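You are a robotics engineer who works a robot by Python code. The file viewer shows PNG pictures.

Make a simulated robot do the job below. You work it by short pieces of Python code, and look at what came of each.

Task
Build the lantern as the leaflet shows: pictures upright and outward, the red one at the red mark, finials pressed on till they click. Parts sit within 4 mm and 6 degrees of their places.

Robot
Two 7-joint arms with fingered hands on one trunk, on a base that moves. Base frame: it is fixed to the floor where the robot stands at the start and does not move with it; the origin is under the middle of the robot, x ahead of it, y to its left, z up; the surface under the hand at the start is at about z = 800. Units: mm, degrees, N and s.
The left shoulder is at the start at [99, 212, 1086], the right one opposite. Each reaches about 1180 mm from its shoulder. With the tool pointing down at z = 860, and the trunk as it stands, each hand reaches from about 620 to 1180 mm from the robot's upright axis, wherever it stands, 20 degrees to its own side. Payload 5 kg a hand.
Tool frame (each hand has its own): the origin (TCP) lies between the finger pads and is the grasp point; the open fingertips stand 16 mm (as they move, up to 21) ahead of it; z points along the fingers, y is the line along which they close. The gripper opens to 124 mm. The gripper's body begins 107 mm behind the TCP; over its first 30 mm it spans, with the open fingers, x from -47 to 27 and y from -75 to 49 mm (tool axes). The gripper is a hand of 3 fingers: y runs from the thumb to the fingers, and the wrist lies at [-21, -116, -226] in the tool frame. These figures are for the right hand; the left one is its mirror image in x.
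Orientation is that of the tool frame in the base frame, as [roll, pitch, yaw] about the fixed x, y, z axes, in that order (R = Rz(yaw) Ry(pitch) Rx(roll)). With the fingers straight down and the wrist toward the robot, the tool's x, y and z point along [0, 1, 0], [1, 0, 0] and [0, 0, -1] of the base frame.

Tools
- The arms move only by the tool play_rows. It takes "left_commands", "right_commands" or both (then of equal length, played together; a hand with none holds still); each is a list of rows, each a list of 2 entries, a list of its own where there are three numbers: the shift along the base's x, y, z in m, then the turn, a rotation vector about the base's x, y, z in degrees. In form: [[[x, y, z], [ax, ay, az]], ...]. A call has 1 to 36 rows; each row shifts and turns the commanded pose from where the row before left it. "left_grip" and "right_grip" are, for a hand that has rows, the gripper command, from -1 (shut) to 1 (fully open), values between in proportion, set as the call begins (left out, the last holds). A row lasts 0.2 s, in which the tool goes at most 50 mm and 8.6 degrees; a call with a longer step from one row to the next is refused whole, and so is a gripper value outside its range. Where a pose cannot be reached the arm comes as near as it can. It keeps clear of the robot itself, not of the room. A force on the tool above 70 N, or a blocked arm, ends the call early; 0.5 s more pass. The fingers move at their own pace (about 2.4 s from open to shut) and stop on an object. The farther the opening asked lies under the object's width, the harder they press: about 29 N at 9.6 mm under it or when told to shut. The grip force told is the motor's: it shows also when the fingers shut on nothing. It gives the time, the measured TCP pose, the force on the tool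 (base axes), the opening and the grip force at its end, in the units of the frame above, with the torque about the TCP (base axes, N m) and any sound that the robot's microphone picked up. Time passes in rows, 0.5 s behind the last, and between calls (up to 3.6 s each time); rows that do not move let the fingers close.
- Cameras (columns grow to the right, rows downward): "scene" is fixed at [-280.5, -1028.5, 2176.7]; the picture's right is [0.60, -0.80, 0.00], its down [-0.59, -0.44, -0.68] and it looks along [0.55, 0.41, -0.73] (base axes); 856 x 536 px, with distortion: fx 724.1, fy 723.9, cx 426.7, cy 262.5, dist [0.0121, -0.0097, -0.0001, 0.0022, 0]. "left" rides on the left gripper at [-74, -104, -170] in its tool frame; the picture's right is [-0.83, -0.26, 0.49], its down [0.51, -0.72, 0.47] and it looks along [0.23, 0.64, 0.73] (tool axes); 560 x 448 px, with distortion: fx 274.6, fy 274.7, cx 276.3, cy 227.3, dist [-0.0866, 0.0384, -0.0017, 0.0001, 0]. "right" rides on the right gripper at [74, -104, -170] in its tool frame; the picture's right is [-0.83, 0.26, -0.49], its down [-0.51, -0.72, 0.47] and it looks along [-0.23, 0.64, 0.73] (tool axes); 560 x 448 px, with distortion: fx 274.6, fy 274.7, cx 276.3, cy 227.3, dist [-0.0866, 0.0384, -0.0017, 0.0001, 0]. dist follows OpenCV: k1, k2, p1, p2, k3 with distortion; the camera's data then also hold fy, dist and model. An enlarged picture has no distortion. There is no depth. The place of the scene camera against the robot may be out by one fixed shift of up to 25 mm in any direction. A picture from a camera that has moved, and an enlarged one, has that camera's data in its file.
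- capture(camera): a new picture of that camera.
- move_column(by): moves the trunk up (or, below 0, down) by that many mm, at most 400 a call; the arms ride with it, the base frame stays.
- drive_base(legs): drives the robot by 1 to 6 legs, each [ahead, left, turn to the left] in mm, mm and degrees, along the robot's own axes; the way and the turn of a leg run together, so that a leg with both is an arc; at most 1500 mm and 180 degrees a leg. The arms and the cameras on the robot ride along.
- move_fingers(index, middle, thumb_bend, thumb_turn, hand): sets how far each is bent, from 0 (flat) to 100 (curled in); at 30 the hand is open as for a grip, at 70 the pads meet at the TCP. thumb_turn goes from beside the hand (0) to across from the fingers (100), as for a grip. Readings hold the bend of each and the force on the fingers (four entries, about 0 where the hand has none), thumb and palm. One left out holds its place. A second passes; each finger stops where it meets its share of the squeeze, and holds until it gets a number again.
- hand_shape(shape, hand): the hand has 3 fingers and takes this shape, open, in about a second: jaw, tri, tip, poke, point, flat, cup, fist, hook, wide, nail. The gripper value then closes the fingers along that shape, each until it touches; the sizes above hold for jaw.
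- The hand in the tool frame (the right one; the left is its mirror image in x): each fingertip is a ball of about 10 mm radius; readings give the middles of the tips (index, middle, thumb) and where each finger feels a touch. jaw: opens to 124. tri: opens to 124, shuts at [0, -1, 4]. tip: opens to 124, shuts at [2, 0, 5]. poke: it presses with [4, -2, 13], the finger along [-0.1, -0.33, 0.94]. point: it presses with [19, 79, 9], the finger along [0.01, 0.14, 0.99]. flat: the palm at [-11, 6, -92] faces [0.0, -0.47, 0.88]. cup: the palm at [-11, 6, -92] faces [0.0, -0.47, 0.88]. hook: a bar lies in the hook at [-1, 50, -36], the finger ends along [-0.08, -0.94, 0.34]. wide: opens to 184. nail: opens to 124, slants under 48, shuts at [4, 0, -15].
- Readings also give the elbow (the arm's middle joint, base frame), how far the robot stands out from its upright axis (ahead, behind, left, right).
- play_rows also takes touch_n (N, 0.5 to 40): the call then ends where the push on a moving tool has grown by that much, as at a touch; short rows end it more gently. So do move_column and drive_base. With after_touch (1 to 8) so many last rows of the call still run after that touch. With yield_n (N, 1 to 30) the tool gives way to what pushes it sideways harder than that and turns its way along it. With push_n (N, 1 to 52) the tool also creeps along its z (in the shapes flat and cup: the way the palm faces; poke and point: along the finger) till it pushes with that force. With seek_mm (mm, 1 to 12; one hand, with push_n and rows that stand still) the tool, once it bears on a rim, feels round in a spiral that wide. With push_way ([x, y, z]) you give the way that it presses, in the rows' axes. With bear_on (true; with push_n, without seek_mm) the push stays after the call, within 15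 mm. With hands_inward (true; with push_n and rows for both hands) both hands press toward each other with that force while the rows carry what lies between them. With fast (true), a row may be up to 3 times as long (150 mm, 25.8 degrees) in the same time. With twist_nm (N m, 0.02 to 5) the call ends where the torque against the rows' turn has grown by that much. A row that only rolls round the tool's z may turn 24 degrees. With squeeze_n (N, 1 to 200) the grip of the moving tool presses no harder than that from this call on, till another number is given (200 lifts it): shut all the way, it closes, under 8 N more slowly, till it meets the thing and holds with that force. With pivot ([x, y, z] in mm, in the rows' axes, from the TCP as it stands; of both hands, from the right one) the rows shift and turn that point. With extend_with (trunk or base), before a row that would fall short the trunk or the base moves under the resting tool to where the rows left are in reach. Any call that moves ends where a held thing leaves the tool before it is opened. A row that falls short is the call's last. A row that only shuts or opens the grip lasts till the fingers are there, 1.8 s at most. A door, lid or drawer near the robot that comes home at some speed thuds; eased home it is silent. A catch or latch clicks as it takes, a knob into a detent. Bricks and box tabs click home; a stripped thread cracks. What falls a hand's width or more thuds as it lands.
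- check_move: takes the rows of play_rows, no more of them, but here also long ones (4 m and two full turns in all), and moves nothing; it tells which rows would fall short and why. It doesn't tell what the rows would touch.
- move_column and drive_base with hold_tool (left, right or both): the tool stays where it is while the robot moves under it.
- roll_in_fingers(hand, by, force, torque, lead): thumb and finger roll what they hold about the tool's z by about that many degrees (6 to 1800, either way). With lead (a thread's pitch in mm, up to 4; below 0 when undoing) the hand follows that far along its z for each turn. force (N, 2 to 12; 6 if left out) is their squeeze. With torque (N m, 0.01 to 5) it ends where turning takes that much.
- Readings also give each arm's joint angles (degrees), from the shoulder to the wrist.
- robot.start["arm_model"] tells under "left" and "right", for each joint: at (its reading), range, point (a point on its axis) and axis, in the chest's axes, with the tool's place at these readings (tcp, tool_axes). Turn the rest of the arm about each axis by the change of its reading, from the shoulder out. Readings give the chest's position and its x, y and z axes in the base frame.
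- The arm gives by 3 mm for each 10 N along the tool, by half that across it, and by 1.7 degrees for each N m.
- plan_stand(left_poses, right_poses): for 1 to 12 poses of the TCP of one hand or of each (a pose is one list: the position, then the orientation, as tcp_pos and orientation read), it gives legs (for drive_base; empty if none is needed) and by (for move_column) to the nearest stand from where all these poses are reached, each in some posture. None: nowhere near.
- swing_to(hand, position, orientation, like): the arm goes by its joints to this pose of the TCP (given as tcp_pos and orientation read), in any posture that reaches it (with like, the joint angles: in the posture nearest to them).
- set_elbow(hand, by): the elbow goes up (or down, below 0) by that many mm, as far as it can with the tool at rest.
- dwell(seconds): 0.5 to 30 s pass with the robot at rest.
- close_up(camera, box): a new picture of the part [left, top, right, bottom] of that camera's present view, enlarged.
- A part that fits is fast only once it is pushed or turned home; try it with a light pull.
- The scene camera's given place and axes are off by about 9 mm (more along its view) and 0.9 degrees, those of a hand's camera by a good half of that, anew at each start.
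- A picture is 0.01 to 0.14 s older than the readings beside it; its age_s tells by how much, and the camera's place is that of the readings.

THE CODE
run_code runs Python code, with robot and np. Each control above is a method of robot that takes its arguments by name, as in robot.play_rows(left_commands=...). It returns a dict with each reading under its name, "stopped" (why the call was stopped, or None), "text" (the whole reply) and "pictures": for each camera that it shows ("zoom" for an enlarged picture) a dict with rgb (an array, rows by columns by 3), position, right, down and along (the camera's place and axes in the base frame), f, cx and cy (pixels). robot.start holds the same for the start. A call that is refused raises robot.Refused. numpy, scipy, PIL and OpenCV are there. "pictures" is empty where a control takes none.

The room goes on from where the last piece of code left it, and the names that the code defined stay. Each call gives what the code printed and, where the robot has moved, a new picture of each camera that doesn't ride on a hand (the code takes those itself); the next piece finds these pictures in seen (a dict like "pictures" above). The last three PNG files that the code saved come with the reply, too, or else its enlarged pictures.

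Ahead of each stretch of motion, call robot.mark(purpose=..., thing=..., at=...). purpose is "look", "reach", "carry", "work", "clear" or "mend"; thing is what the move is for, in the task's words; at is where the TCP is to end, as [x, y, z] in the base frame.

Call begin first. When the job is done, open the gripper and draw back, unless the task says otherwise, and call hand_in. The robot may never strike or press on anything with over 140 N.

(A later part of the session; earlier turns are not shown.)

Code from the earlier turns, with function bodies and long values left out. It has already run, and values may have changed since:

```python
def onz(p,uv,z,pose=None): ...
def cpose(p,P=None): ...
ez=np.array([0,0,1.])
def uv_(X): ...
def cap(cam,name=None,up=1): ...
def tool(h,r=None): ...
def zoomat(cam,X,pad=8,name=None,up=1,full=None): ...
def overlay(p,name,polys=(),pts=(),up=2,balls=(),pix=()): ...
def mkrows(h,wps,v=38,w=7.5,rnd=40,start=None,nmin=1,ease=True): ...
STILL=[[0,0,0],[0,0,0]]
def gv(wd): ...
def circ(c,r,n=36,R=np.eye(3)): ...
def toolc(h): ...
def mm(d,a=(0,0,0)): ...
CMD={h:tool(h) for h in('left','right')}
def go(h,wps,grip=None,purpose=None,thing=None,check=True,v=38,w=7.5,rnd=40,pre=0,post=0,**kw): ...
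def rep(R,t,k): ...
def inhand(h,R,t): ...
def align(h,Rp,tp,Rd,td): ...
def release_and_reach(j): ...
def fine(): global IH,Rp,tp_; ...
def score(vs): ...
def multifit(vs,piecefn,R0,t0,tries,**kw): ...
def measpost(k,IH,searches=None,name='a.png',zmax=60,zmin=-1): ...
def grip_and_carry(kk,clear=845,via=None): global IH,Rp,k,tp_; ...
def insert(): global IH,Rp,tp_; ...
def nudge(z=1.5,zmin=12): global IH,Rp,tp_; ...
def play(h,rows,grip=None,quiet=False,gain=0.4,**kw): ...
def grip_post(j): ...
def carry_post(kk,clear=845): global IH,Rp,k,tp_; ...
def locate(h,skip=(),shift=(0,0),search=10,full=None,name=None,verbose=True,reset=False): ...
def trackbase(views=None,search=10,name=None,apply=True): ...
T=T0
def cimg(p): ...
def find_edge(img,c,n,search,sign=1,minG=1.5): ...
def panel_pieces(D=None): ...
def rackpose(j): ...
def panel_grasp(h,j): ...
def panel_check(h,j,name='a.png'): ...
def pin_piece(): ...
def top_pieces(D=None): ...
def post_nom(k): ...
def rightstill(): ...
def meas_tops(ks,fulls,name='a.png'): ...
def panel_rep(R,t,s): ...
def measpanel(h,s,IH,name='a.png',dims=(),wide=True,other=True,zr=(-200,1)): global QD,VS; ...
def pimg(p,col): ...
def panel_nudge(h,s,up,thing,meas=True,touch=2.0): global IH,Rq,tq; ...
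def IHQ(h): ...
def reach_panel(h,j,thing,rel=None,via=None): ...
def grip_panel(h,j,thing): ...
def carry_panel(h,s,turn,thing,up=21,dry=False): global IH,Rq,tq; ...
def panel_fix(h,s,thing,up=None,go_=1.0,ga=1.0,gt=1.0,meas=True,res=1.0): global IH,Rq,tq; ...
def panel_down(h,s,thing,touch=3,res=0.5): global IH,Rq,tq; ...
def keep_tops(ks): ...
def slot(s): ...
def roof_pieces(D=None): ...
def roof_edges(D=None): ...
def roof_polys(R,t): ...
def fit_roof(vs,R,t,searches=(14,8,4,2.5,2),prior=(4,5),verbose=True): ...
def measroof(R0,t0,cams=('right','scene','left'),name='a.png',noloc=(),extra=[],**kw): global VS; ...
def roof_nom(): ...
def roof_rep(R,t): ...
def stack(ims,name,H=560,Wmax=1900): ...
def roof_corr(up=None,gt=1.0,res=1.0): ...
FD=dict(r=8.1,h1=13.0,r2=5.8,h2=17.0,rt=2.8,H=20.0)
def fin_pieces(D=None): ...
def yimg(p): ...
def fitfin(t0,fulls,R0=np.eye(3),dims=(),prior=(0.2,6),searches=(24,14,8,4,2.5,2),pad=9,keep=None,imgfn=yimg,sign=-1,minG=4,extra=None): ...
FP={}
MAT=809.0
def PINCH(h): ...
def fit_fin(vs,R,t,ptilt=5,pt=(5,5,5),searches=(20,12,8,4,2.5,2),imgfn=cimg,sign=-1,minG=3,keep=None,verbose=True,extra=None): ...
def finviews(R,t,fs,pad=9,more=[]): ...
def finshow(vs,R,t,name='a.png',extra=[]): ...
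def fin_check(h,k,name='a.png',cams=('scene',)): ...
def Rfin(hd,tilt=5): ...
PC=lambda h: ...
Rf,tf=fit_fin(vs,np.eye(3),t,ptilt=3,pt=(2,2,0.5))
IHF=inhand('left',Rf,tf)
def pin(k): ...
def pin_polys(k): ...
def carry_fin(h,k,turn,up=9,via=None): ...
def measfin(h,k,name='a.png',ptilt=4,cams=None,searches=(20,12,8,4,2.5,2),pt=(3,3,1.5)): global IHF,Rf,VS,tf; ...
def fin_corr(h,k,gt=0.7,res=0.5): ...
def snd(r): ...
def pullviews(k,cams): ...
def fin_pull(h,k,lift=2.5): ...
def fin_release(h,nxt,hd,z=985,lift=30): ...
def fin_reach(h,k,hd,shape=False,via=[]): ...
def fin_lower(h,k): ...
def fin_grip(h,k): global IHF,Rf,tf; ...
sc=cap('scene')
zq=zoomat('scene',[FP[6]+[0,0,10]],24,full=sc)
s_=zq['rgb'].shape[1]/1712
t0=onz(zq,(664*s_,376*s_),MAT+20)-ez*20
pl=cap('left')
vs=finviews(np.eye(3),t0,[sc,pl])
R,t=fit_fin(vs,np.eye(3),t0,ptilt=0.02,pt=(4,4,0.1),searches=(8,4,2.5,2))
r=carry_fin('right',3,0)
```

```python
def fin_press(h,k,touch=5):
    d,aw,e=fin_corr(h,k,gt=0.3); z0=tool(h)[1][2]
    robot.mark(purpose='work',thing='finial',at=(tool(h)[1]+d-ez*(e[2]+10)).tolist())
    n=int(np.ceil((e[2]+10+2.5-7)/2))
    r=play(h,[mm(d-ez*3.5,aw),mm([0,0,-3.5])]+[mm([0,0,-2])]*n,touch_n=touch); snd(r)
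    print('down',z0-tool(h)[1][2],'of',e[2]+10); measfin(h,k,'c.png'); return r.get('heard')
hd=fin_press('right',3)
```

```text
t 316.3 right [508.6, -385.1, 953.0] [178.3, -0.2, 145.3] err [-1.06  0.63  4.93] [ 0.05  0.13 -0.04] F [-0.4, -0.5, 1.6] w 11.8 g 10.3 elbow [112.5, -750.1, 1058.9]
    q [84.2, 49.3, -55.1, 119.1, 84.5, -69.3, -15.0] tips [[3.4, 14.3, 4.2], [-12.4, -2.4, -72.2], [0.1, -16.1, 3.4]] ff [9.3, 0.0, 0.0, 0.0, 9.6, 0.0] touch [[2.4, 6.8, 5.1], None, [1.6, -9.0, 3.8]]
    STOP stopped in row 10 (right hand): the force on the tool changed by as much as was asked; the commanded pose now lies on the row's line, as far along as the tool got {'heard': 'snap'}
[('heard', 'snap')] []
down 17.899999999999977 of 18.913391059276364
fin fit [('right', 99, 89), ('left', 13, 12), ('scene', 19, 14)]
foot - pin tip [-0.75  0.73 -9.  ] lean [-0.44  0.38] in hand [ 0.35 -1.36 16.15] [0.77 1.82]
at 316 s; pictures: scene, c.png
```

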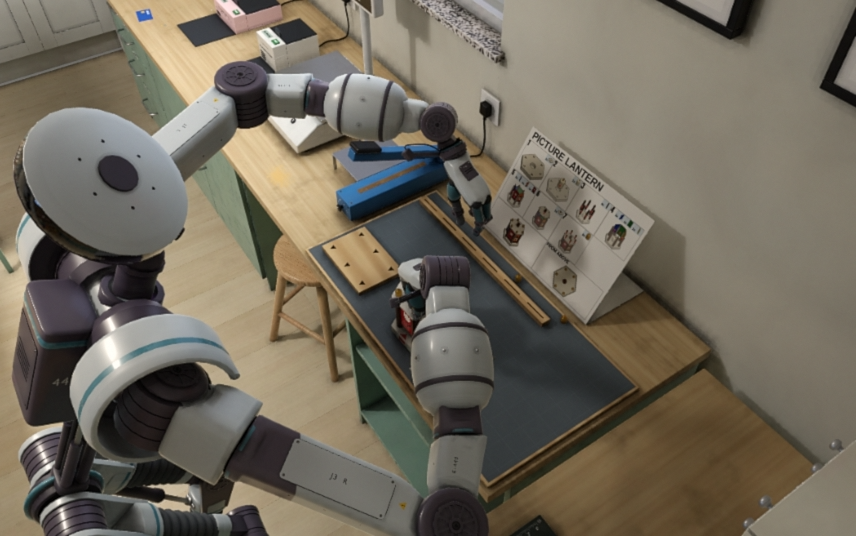

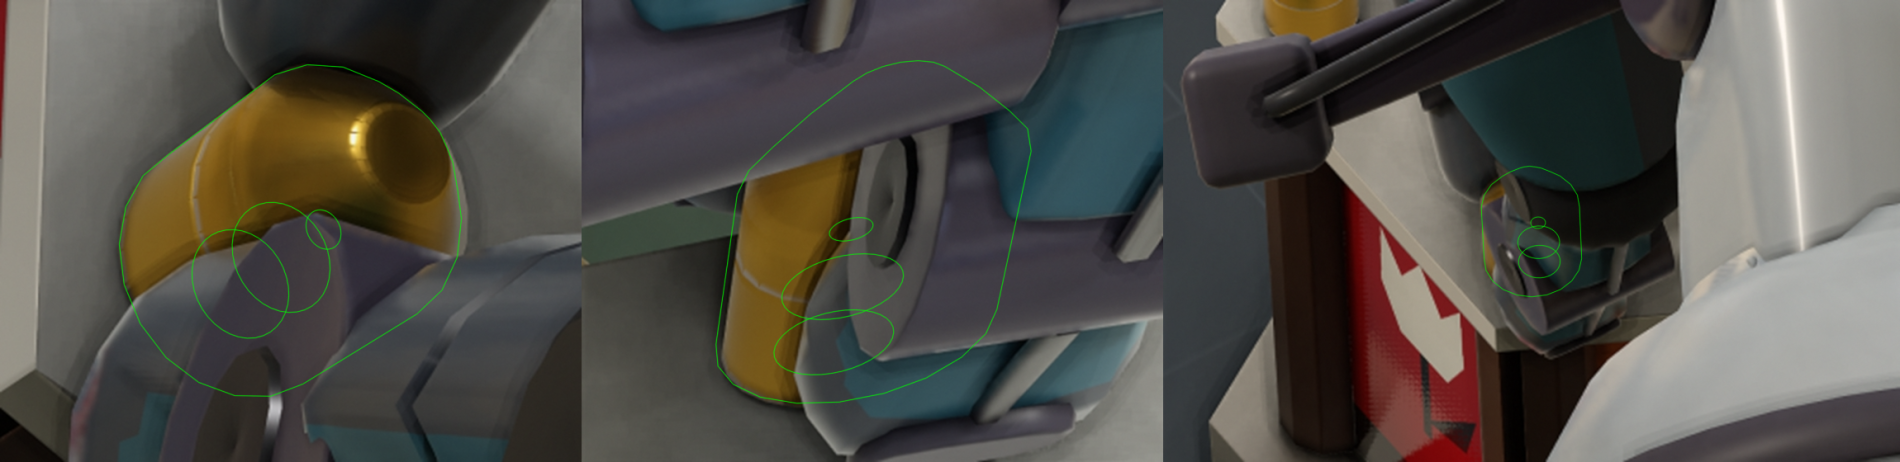

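```python
print(CMD['right'][1],tool('right')[1])
A,B=fin_pull('right',3,lift=2.2)
```

```text
[ 509.24 -385.48  953.  ] [ 508.6 -385.1  953. ]
t 317.2 right [509.4, -385.5, 954.3] [178.3, -0.2, 145.3] err [ 0.16 -0.02 -0.9 ] [ 0.05  0.13 -0.04] F [0.3, -0.18, -1.02] w 11.7 g 9.7 elbow [111.9, -749.5, 1058.7]
    q [84.3, 49.3, -55.0, 119.0, 84.6, -69.3, -15.0] tips [[3.4, 14.3, 4.2], [-12.4, -2.4, -72.2], [1.4, -17.5, 2.9]] ff [8.6, 0.1, 0.1, 0.1, 8.6, 0.0] touch [[2.0, 7.3, 5.5], None, [1.4, -9.2, 3.7]]
[] []
rose 1.2999999999999545
at 317 s; pictures: scene, a.png, b.png
```

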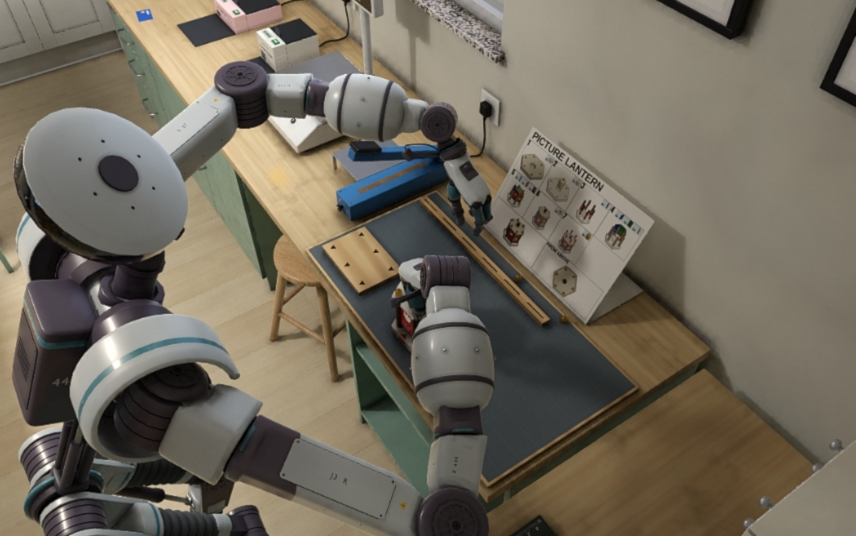

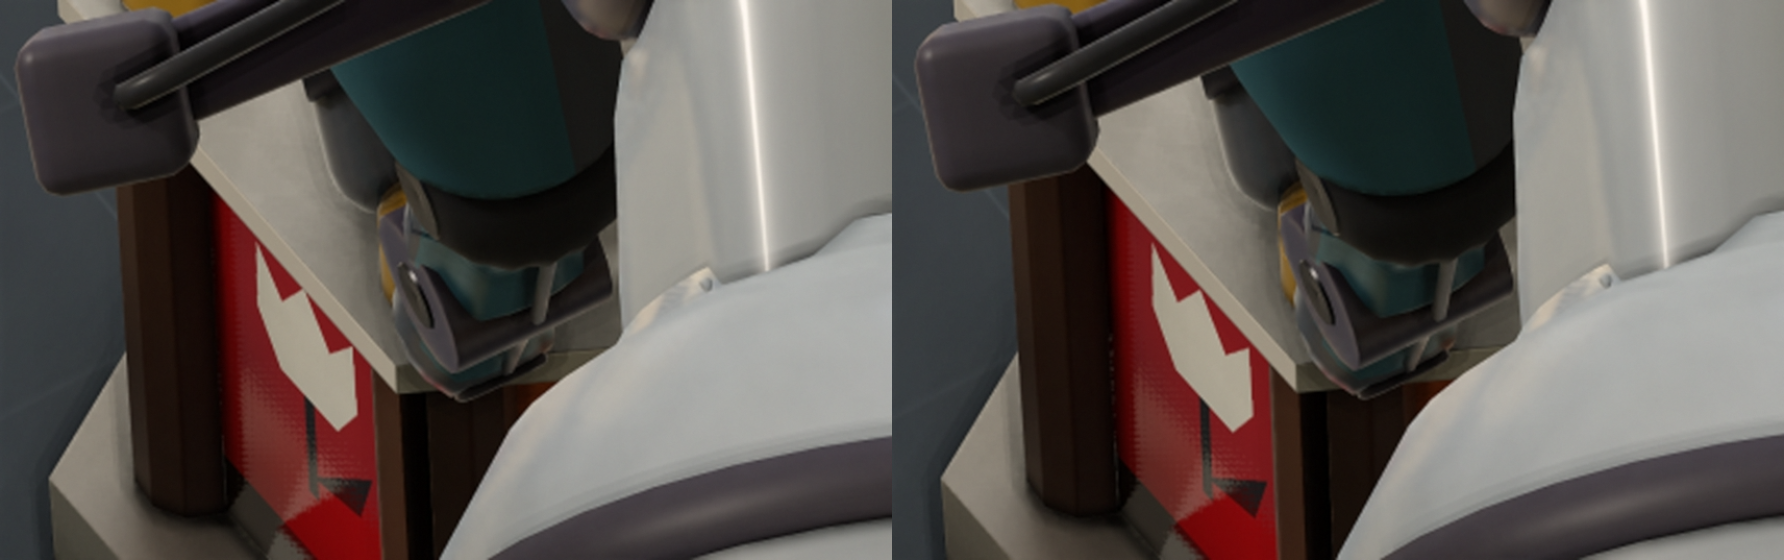

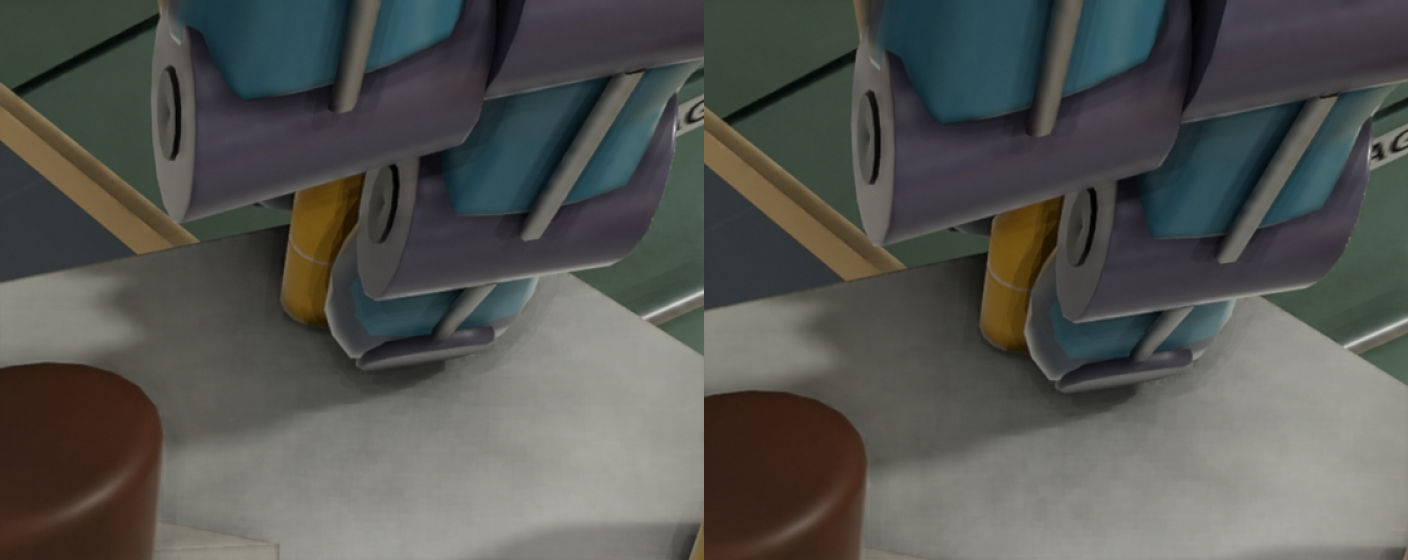

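```python
def fin_release(h,dn=2.0):
    robot.mark(purpose='work',thing='finial',at=(tool(h)[1]-ez*dn).tolist())
    r=play(h,[mm([0,0,-dn/2])]*2,touch_n=4); snd(r)
    robot.mark(purpose='clear',thing='finial',at=(tool(h)[1]+ez*45).tolist())
    play(h,[STILL],grip=gv(30),quiet=True)
    return CMD[h][1]
p0=fin_release('right',2.0); Rg=Rfin(T+50,1.5); top=np.r_[FP[5][:2],985]
t=fin_reach('right',5,T+50,via=[(np.r_[p0[:2],1002],None),(top,Rg)])
t=fin_reach('left',2,T-70); fin_lower('left',2)
s_=zq['rgb'].shape[1]/1712; t0=onz(zq,(664*s_,376*s_),MAT+20,cpose(zq))-ez*20; sc=cap('scene')
vs=finviews(np.eye(3),t0,[sc]); R,t=fit_fin(vs,np.eye(3),t0,ptilt=0.02,pt=(4,4,0.1),searches=(8,4,2.5,2)); FP[6]=t; print(t,uv_(t)); finshow(vs,R,t,'c.png')
```

```text
t 317.9 right [508.5, -385.6, 953.2] [178.1, -0.3, 145.3] err [-0.8  -0.11  0.36] [ 0.25  0.04 -0.03] F [-0.2, -0.3, 2.2] w 11.7 g 10.1 elbow [110.9, -751.7, 1060.0]
    q [84.1, 49.3, -55.0, 119.1, 84.4, -69.3, -15.0] tips [[3.4, 14.3, 4.2], [-12.4, -2.4, -72.2], [0.4, -15.6, 2.7]] ff [9.0, 0.0, 0.0, 0.0, 9.2, 0.0] touch [[1.8, 6.4, 5.4], None, [1.3, -8.7, 4.1]]
[] []
t 322.6 right [548.1, -523.7, 836.3] [178.3, -0.1, 120.6] err [-0.38  0.76  1.09] [ 0.19 -0.12  0.19] F [-0.3, 0.1, 0.0] w 31.7 g 0.2 elbow [40.8, -763.2, 1037.0]
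    q [74.5, 56.1, -55.3, 109.5, 71.5, -55.6, -6.5] tips [[2.2, 25.8, 4.3], [-13.3, -4.2, -56.2], [-0.4, -25.7, 2.1]] ff [0.0, 0.0, 0.0, 0.1, 0.0, 0.0] touch None
fin fit [('right', 118, 88)]
finial [ 546.99 -524.    809.02] off map [-0.78 -0.16  0.02] foot in tool [-0.13 -2.25 27.31]
t 324.5 left [766.6, -349.5, 834.5] [178.3, -0.1, 0.4] err [ 0.13 -0.67 -0.71] [-0.2  -0.1  -0.01] F [0.8, 0.4, 0.3] w 28.3 g 0.2 elbow [577.1, 143.7, 1189.4]
    q [114.1, 32.8, -105.1, 77.6, 114.4, -38.7, -38.5] tips [[-1.0, 26.1, 5.3], [13.5, -4.2, -57.1], [0.4, -25.4, 3.9]] ff [0.1, 0.1, 0.0, 0.0, 0.1, 0.0] touch None
fin fit [('left', 96, 88)]
finial [ 765.4  -348.04  809.02] off map [-0.17  0.5   0.02] foot in tool [-0.37 -2.76 25.73]
t 325.9 left [768.2, -346.2, 826.5] [178.3, -0.2, 0.4] err [1.09 1.47 0.66] [-0.12 -0.16 -0.01] F [0.8, 0.0, -0.6] w 30.7 g 0.1 elbow [578.1, 142.5, 1183.9]
    q [113.3, 32.8, -104.8, 77.2, 114.2, -38.6, -39.1] tips [[-1.0, 26.1, 5.3], [13.5, -4.2, -57.1], [0.4, -26.1, 2.6]] ff [0.1, 0.1, 0.1, 0.1, 0.0, 0.0] touch None
    STOP stopped in row 3 (left hand): the force on the tool changed by as much as was asked; the commanded pose now lies on the row's line, as far along as the tool got {}
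fin fit [('left', 136, 127)]
finial [ 765.04 -348.26  809.04] off map [-0.36 -0.22  0.02] foot in tool [-3.33  1.66 17.41]
tips over mat 12.9 14.0 axis off pinch (tool) [-2.98  2.05  0.46]
fin fit [('scene', 31, 27)]
[ 827.45 -463.57  809.  ] [ 934.97 -159.38  809.  ]
at 326 s; pictures: scene, a.png, c.png
```

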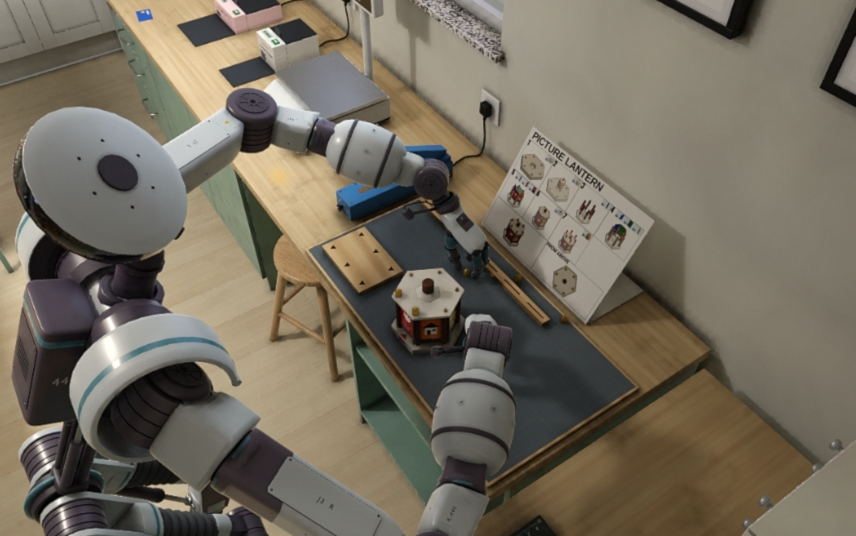

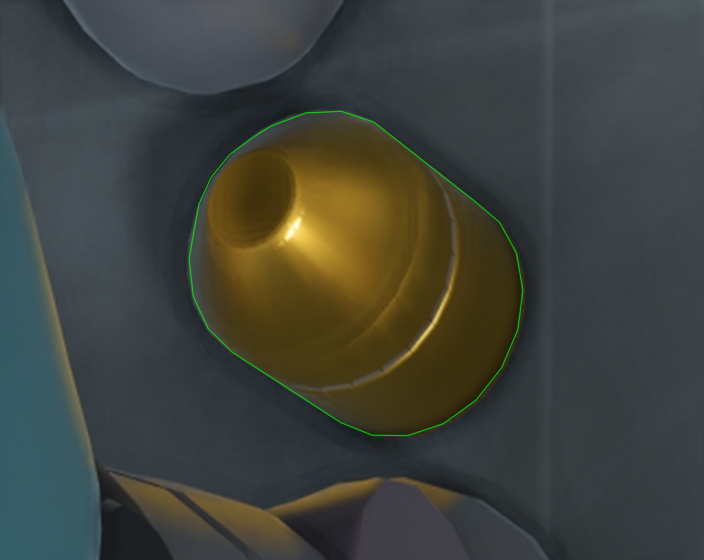

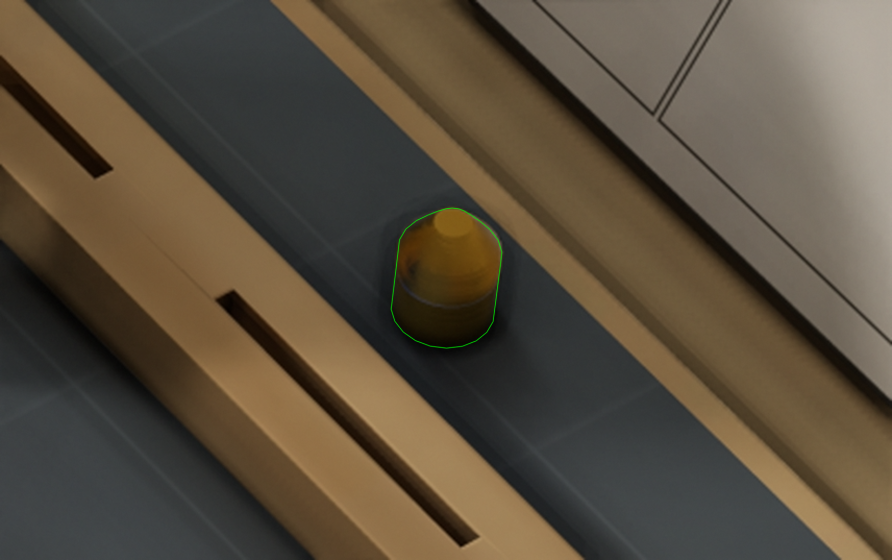

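```python
def fin_grip(h,k):
    global IHF,Rf,tf
    Rc,tc=toolc(h); e=Rc.T@(FP[k]+ez*13-tc)-PC(h); e[2]=0
    d=(Rc@e)*0.75*[1,1,0] if np.abs(e).max()>1.0 else np.zeros(3)
    robot.mark(purpose='reach',thing='finial',at=(tool(h)[1]+d).tolist())
    r=play(h,[mm(d)]+[STILL]*3,grip=-1,squeeze_n=10)
    f=cap(h); locate(h,full=f,search=8,verbose=False)
    vs=finviews(np.eye(3),FP[k],[f],pad=14); Rf,tf=fit_fin(vs,np.eye(3),FP[k],ptilt=1,pt=(2,2,0.3)); finshow(vs,Rf,tf,'b.png')
    IHF=inhand(h,Rf,tf); print('in hand',IHF[1],np.degrees(IHF[0][:2,2])); return r
r=fin_grip('left',2); assert r['left_gripper_force']>3 and abs(IHF[1][0]+1.3)<2
r=carry_fin('left',1,22); measfin('left',1,cams=('left','scene'))
```

```text
t 327.2 left [765.8, -348.2, 825.5] [178.3, -0.2, 0.4] err [ 0.03  0.73 -1.  ] [-0.12 -0.16 -0.01] F [-0.12, 0.16, 0.23] w 11.5 g 9.5 elbow [578.1, 142.5, 1183.9]
    q [113.4, 32.8, -104.9, 77.6, 113.9, -38.4, -38.6] tips [[-3.4, 13.7, 5.2], [13.6, -4.7, -60.6], [0.1, -16.4, 3.0]] ff [7.4, 0.0, 0.0, 0.0, 7.5, 0.0] touch [[-1.0, 7.8, 4.3], None, [-0.6, -7.4, 3.7]]
fin fit [('left', 65, 62)]
in hand [-0.2  -1.55 16.83] [-0.1  1.7]
t 329.8 left [593.1, -308.9, 972.9] [178.3, -0.1, 22.4] err [-0.64  0.51  1.49] [-0.07 -0.02 -0.01] F [0.2, 0.7, -0.7] w 11.4 g 10.4 elbow [542.6, 227.9, 1345.4]
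    q [140.1, 42.2, -120.3, 119.3, 71.1, -35.8, 40.7] tips [[-3.4, 13.7, 5.2], [12.9, -4.5, -70.5], [0.1, -16.4, 3.0]] ff [8.6, 0.0, 0.0, 0.0, 8.6, 0.1] touch [[-0.6, 7.6, 4.6], None, [0.7, -7.4, 4.6]]
fin fit [('left', 77, 68), ('scene', 28, 17)]
foot - pin tip [0.5  0.12 9.77] lean [-0.78  1.84] in hand [ 0.96 -0.91 17.87] [ 0.05 -0.28]
at 330 s; pictures: scene, b.png, a.png
```

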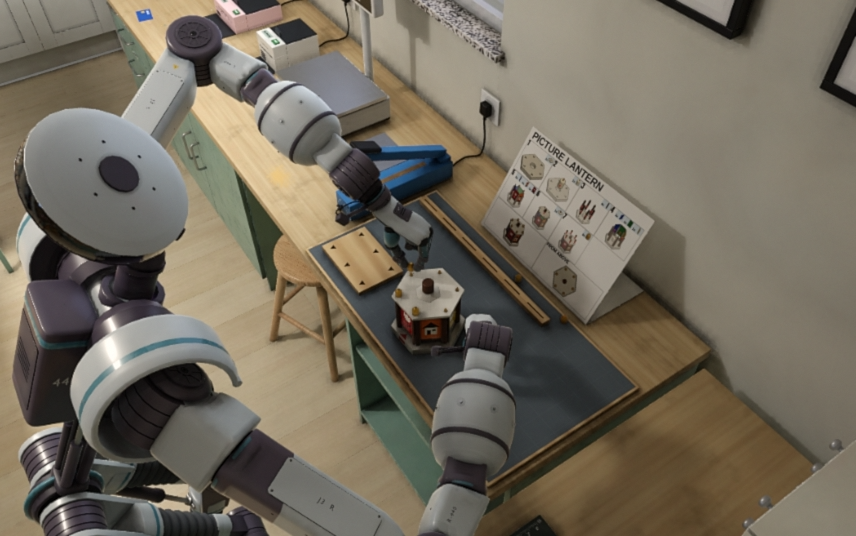

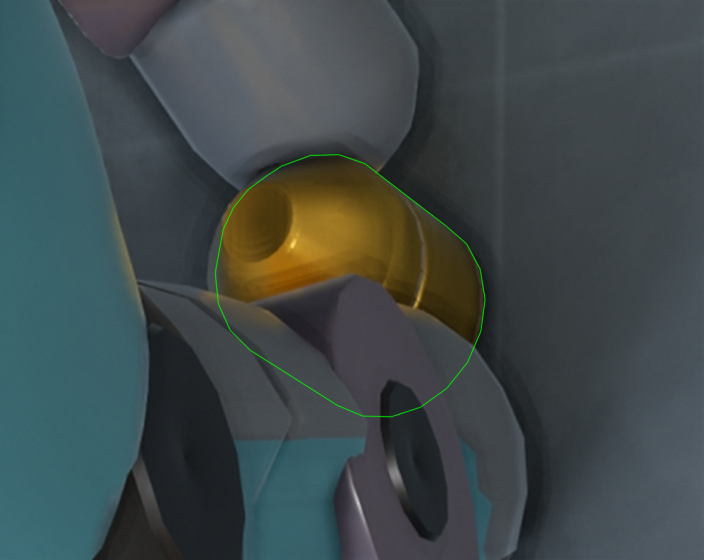

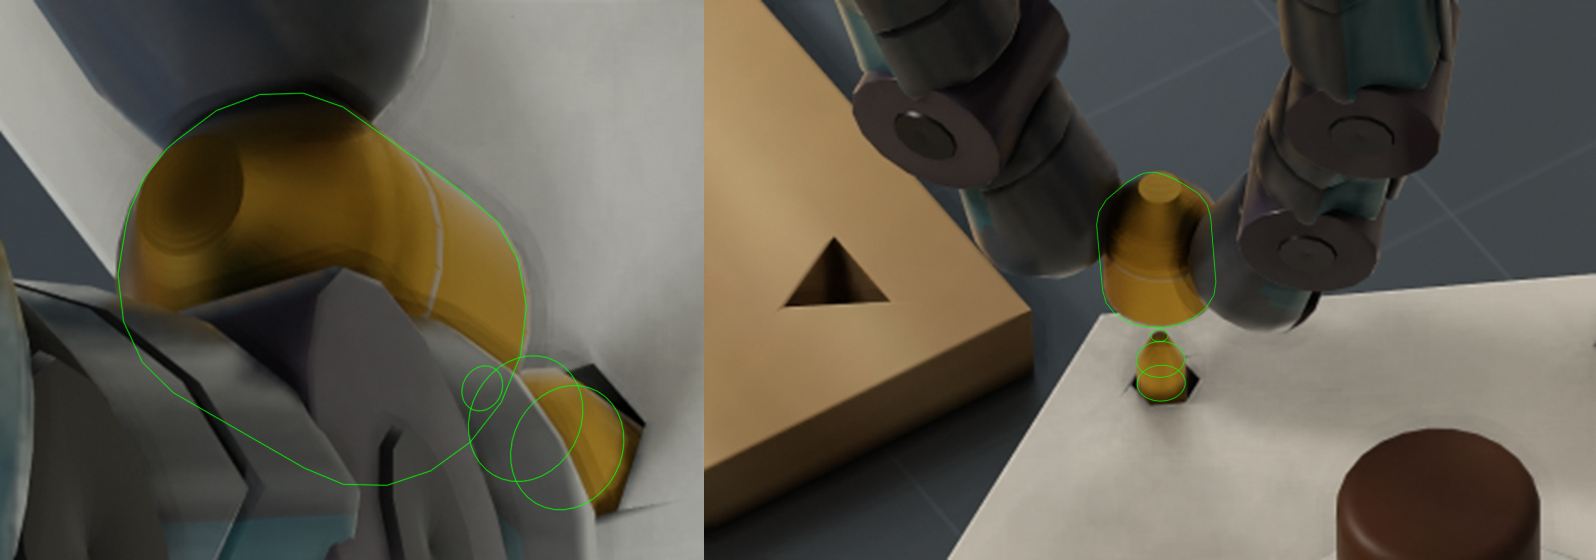

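```python
def fin_press(h,k,touch=5,cams=None):
    d,aw,e=fin_corr(h,k,gt=0.3); z0=tool(h)[1][2]
    robot.mark(purpose='work',thing='finial',at=(tool(h)[1]+d-ez*(e[2]+10)).tolist())
    n=int(np.ceil((e[2]+10+3-7)/2))
    r=play(h,[mm(d-ez*3.5,aw),mm([0,0,-3.5])]+[mm([0,0,-2])]*n,touch_n=touch); snd(r)
    print('down',z0-tool(h)[1][2],'of',e[2]+10); measfin(h,k,'c.png',cams=cams); return r.get('heard')
hd=fin_press('left',1,cams=('left','scene'))
def fin_pull(h,k,lift=2.4,cams=('scene',)):
    A=pullviews(k,cams); z0=tool(h)[1][2]
    robot.mark(purpose='work',thing='finial',at=(tool(h)[1]+ez*lift).tolist())
    dz=lift+max(0,z0-CMD[h][1][2])*0.5
    r=play(h,[mm([0,0,dz/2])]*2+[STILL]*2,touch_n=3.5); snd(r); print('rose',tool(h)[1][2]-z0)
    B=pullviews(k,cams)
    for a,b,n in zip(A,B,'ab'): stack([a['rgb'],b['rgb']],n+'.png')
    return A,B
if hd=='snap': A,B=fin_pull('left',1)
```

```text
t 332.4 left [592.9, -309.5, 952.9] [178.8, 0.0, 22.3] err [ 0.04 -0.16  3.9 ] [-0.17  0.03 -0.1 ] F [-0.1, -0.5, 0.9] w 11.6 g 9.7 elbow [546.3, 222.6, 1335.3]
    q [137.9, 41.8, -120.2, 118.8, 69.1, -35.7, 41.5] tips [[-3.4, 13.7, 5.2], [12.9, -4.5, -70.5], [0.1, -16.4, 3.0]] ff [8.9, 0.0, 0.0, 0.0, 9.2, 0.0] touch [[-1.4, 7.1, 4.6], None, [-0.4, -9.1, 4.0]]
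    STOP stopped in row 10 (left hand): the force on the tool changed by as much as was asked; the commanded pose now lies on the row's line, as far along as the tool got {'heard': 'snap'}
[('heard', 'snap')] []
down 20.0 of 19.766837664433865
fin fit [('left', 96, 92), ('scene', 35, 33)]
foot - pin tip [ 0.06 -0.5  -9.83] lean [-0.32  0.02] in hand [ 0.77 -0.23 16.83] [-0.32  1.01]
t 333.6 left [593.3, -308.8, 953.8] [178.8, 0.0, 22.3] err [ 0.42  0.61 -1.5 ] [-0.17  0.03 -0.1 ] F [-0.08, 0.1, -1.26] w 11.5 g 10.1 elbow [546.0, 219.1, 1337.9]
    q [138.0, 41.8, -120.2, 118.8, 69.3, -35.8, 41.3] tips [[-3.4, 13.7, 5.2], [12.7, -2.5, -70.9], [-0.7, -16.3, 3.1]] ff [8.7, 0.1, 0.1, 0.0, 8.6, 0.0] touch [[-0.4, 6.9, 5.0], None, [0.0, -8.6, 3.6]]
[] []
rose 0.8999999999999773
at 334 s; pictures: scene, c.png, a.png
```

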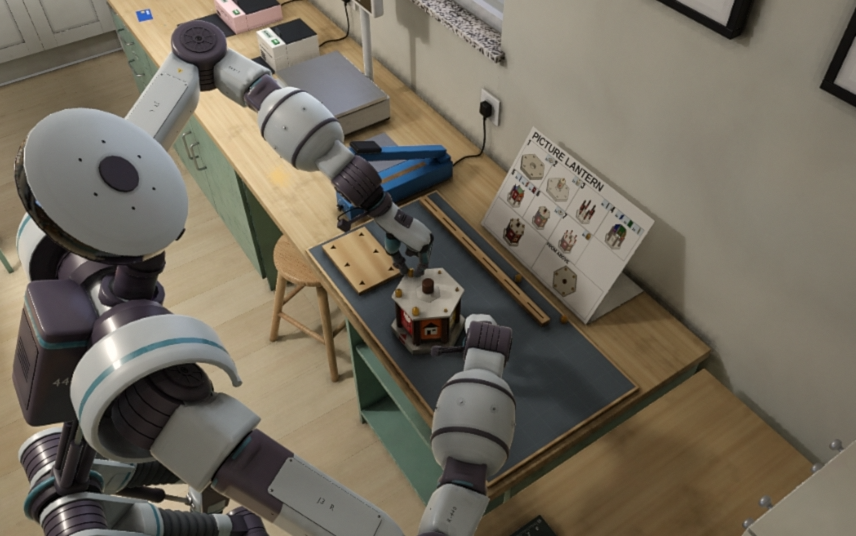

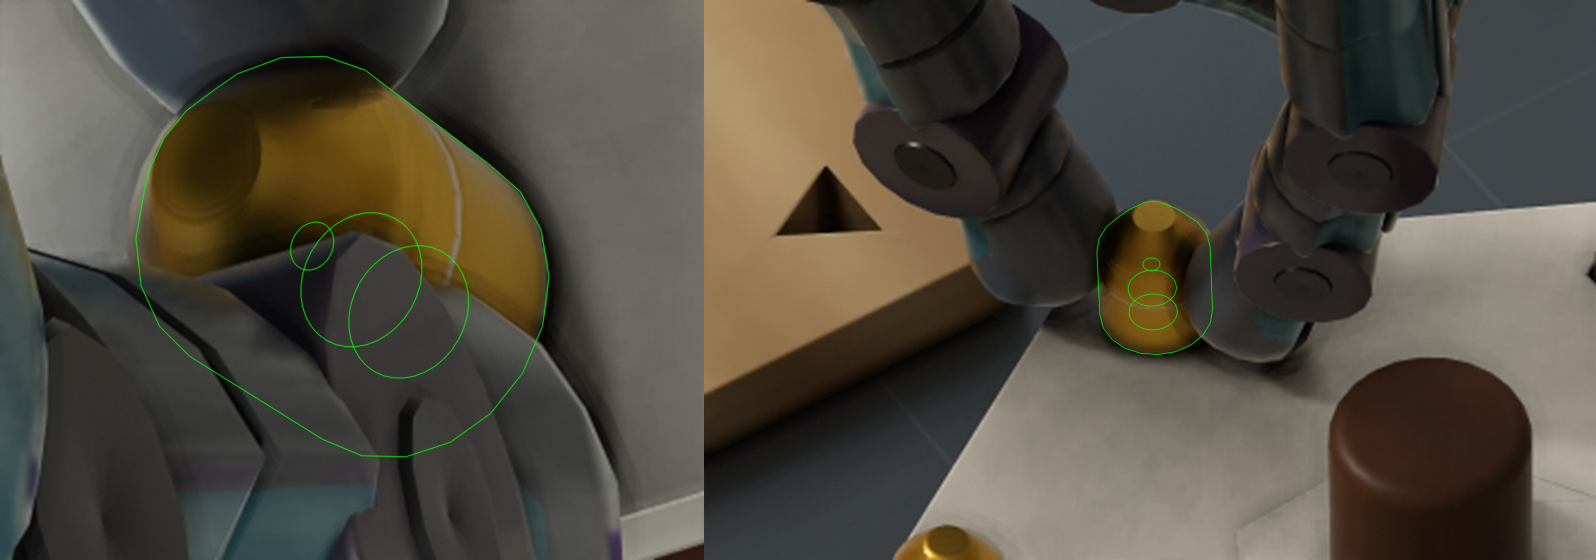

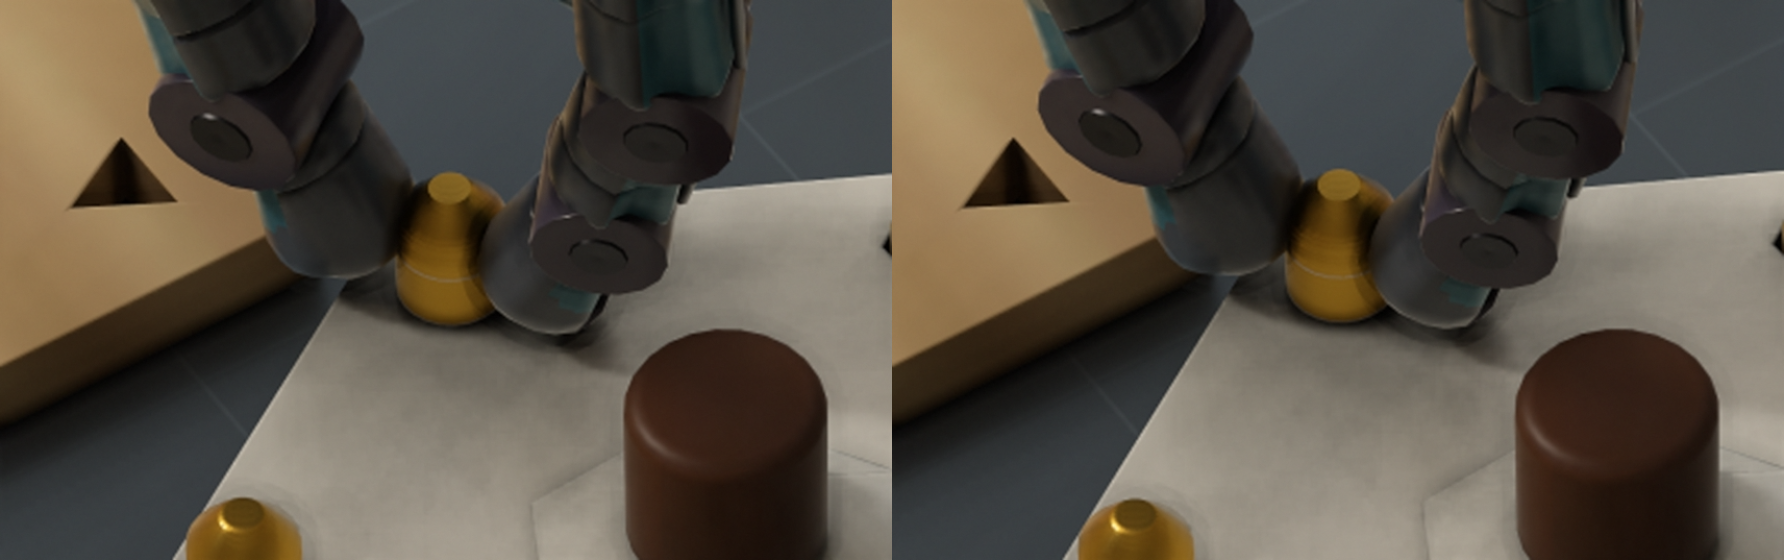

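```python
s_=zq['rgb'].shape[1]/1712
for px in((0,25),(540,548),(1080,1073)): print(uv_(onz(zq,(px[0]*s_,px[1]*s_),824,cpose(zq))))
for px in((345,0),(1435,1073),(400,0),(1505,1073)): print('edge',uv_(onz(zq,(px[0]*s_,px[1]*s_),809,cpose(zq))))
p0=CMD['left'][1]; Rg=Rfin(T-84,1.5); top=np.r_[FP[6][:2],930]
via6=[(np.r_[p0[:2],1002],None),(np.r_[(p0*0.55+top*0.45)[:2],1002],None),(top,Rg)]
rows=mkrows('left',via6+[(FP[6]+ez*17,Rg)],32,7.5,25,start=CMD['left']); print(len(rows),robot.check_move(left_commands=rows)['text'])
```

```text
[908.82 -71.43 824.  ]
[ 910.36 -168.74  824.  ]
[ 911.64 -260.65  824.  ]
edge [953.41 -79.81 809.  ]
edge [ 952.81 -273.55  809.  ]
edge [958.67 -83.38 809.  ]
edge [ 959.12 -277.82  809.  ]
16 every row is in reach
left fingertips at the last pose, as now bent (base frame): [[821.0, -477.0, 822.0], [841.0, -462.0, 897.0], [830.0, -447.0, 823.0]]
at 334 s; pictures: scene
```

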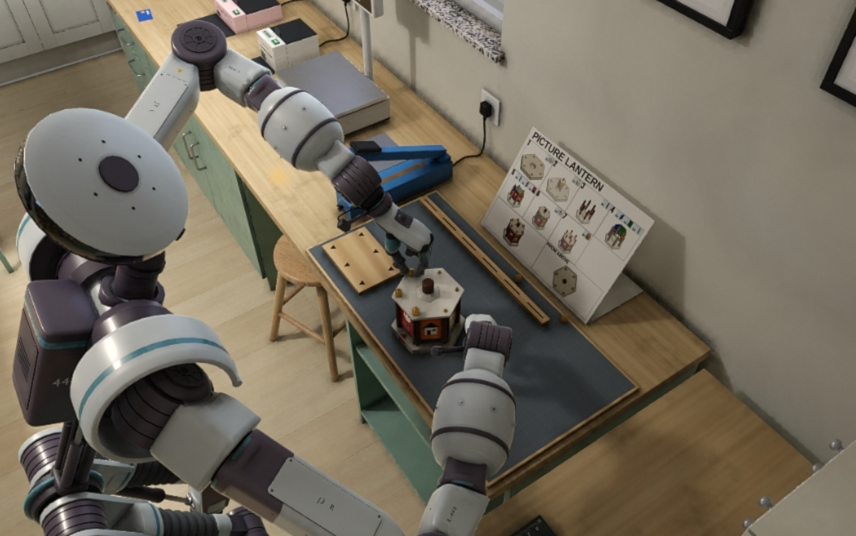

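```python
p0=fin_release('left',1.4); Rg=Rfin(T-82,1.5); top=np.r_[FP[6][:2],915]
t=fin_reach('left',6,T-82,via=[(np.r_[p0[:2],1002],None),(np.r_[(p0*0.55+top*0.45)[:2],1002],None),(top,Rg)])
import shutil; shutil.copy('a.png','c.png')
t,e=fin_check('right',5,cams=()); FP[5]=t
fin_lower('right',5)
```

```text
t 334.6 left [592.0, -309.6, 953.1] [178.8, 0.0, 22.3] err [-1.05 -0.44 -0.2 ] [-0.1   0.02 -0.06] F [-0.9, 0.3, -0.6] w 11.6 g 9.2 elbow [545.0, 223.8, 1337.3]
    q [137.8, 41.9, -120.2, 118.9, 69.1, -35.8, 41.4] tips [[-3.4, 13.7, 5.2], [12.7, -2.5, -70.9], [-0.7, -16.3, 3.1]] ff [8.8, 0.1, 0.0, 0.0, 8.5, 0.1] touch [[-1.8, 6.6, 5.6], None, [0.3, -9.3, 3.4]]
[] []
t 339.8 left [828.6, -462.8, 836.7] [178.4, 0.1, -11.3] err [0.33 1.24 1.49] [-0.08  0.12  0.29] F [-0.2, 0.2, 0.0] w 28.9 g 0.0 elbow [565.1, -42.0, 1142.2]
    q [108.5, 10.8, -93.7, 39.8, 123.2, -58.2, -65.0] tips [[-1.9, 24.5, 4.7], [12.5, -3.7, -56.3], [0.5, -25.5, 3.8]] ff [0.0, 0.1, 0.0, 0.1, 0.0, 0.0] touch None
fin fit [('left', 101, 94)]
finial [ 827.73 -463.15  809.01] off map [0.28 0.42 0.01] foot in tool [-0.24 -0.13 27.78]
fin fit [('right', 104, 91)]
finial [ 546.81 -524.01  809.04] off map [-0.18 -0.01  0.02] foot in tool [-0.27 -2.54 27.79]
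t 341.2 right [546.6, -524.8, 826.9] [178.3, -0.1, 120.5] err [-0.86  0.56  1.29] [ 0.11 -0.07  0.01] F [-0.3, 0.5, -0.2] w 31.7 g 0.1 elbow [37.3, -761.7, 1033.4]
    q [73.7, 56.1, -55.4, 109.2, 71.1, -54.9, -6.9] tips [[2.2, 25.8, 4.3], [-13.3, -4.2, -56.2], [-0.4, -25.7, 2.1]] ff [0.0, 0.1, 0.1, 0.0, 0.2, 0.0] touch None
    STOP stopped in row 3 (right hand): the force on the tool changed by as much as was asked; the commanded pose now lies on the row's line, as far along as the tool got {}
fin fit [('right', 131, 119)]
finial [ 547.03 -524.02  809.06] off map [ 0.22 -0.01  0.02] foot in tool [ 0.23 -0.39 18.63]
tips over mat 15.2 15.8 axis off pinch (tool) [-0.64 -0.03  2.43]
at 341 s; pictures: scene, c.png, a.png
```

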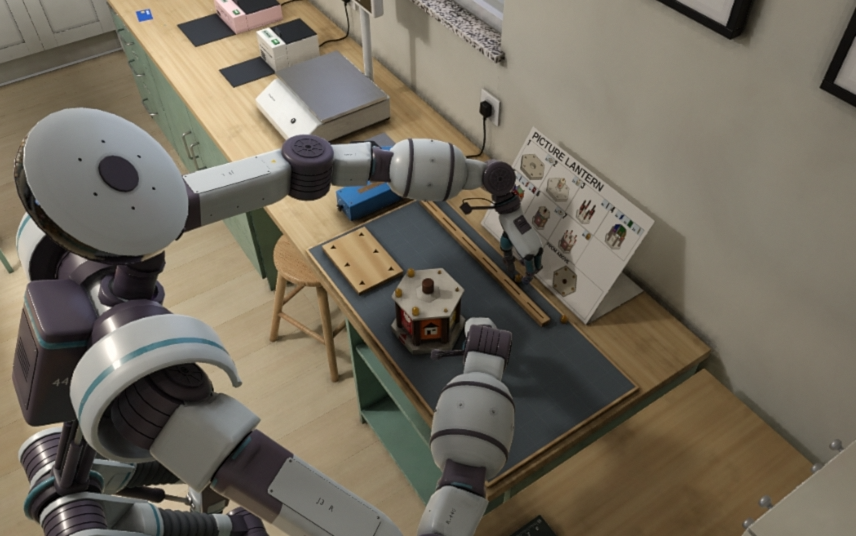

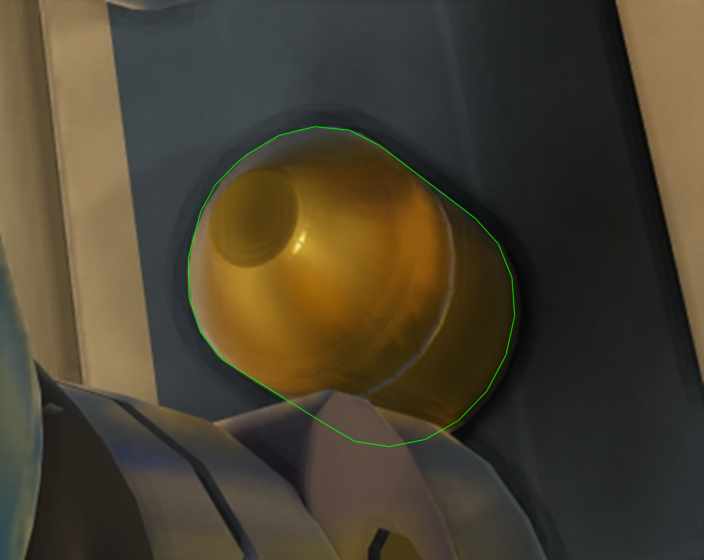

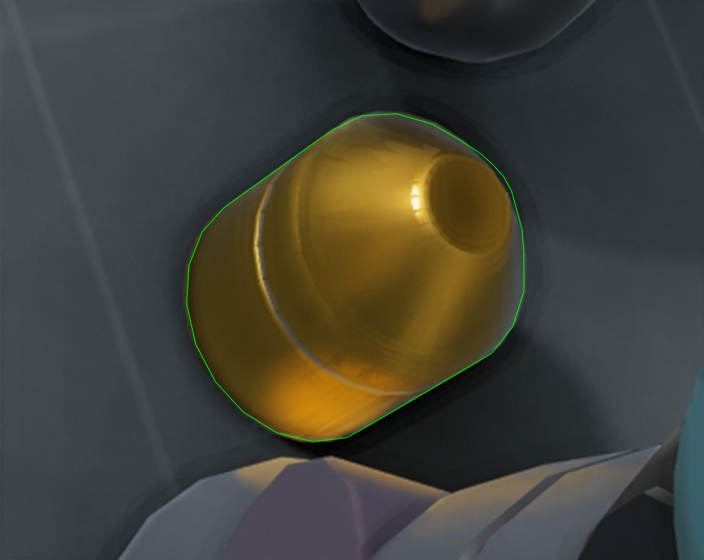

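```python
def fin_grip(h,k):
    global IHF,Rf,tf
    Rc,tc=toolc(h); e=Rc.T@(FP[k]+ez*13-tc)-PC(h); e[2]=0
    d=(Rc@e)*0.75*[1,1,0] if np.abs(e).max()>1.0 else np.zeros(3)
    d[2]=-np.clip(CMD[h][1][2]-826.1,0,1.2)
    robot.mark(purpose='reach',thing='finial',at=(tool(h)[1]+d).tolist())
    r=play(h,[mm(d)]+[STILL]*3,grip=-1,squeeze_n=10)
    f=cap(h); locate(h,full=f,search=8,verbose=False)
    vs=finviews(np.eye(3),FP[k],[f],pad=14); Rf,tf=fit_fin(vs,np.eye(3),FP[k],ptilt=1,pt=(2,2,0.3)); finshow(vs,Rf,tf,'b.png')
    IHF=inhand(h,Rf,tf); print('in hand',IHF[1],np.degrees(IHF[0][:2,2])); return r
r=fin_grip('right',5); assert r['right_gripper_force']>3 and abs(IHF[1][0]-1)<2
# straight up past the roof's edge, then over the pin
R0,p0=CMD['right']; g=pin(4)+ez*9-R0@IHF[1]; print(p0,g)
go('right',[(np.r_[p0[:2],g[2]+14],None),(g+ez*10,None),(g,None)],purpose='carry',thing='finial',v=34,rnd=25)
measfin('right',4,cams=('right','scene'),pt=(2,2,0.8))
```

```text
t 343.6 right [545.9, -525.6, 827.5] [178.4, -0.1, 120.5] err [-1.22 -0.46  1.4 ] [0.06 0.01 0.01] F [-1.48, -0.42, 2.55] w 10.7 g 10.1 elbow [35.3, -761.8, 1037.7]
    q [73.8, 56.1, -55.4, 109.1, 71.2, -55.0, -7.0] tips [[2.2, 12.1, 4.9], [-11.8, -3.1, -70.8], [0.3, -17.7, 3.7]] ff [9.4, 0.1, 0.0, 0.0, 12.0, 0.0] touch [[1.6, 5.8, 5.1], None, [1.2, -13.4, 7.1]]
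fin fit [('right', 62, 55)]
in hand [ 0.32 -2.28 18.31] [0.14 1.21]
[ 546.63 -525.32  826.66] [ 555.6  -433.75  972.91]
t 346.1 right [554.8, -433.9, 971.5] [178.3, 0.0, 120.5] err [-0.8  -0.15 -1.41] [ 0.   -0.13  0.01] F [0.9, 0.3, -0.6] w 9.4 g 9.7 elbow [108.4, -754.6, 1066.6]
    q [84.9, 49.8, -53.2, 118.1, 70.0, -69.9, 8.5] tips [[2.2, 12.7, 4.9], [-11.4, -2.8, -70.4], [0.8, -18.0, 3.9]] ff [10.0, 0.1, 0.0, 0.1, 10.1, 0.0] touch [[1.8, 6.2, 5.1], None, [1.0, -10.0, 5.6]]
fin fit [('right', 89, 86), ('scene', 2, 2)]
foot - pin tip [0.05 0.73 7.37] lean [-0.59 -0.07] in hand [ 0.94 -1.65 18.4 ] [0.23 1.2 ]
at 346 s; pictures: scene, b.png, a.png
```

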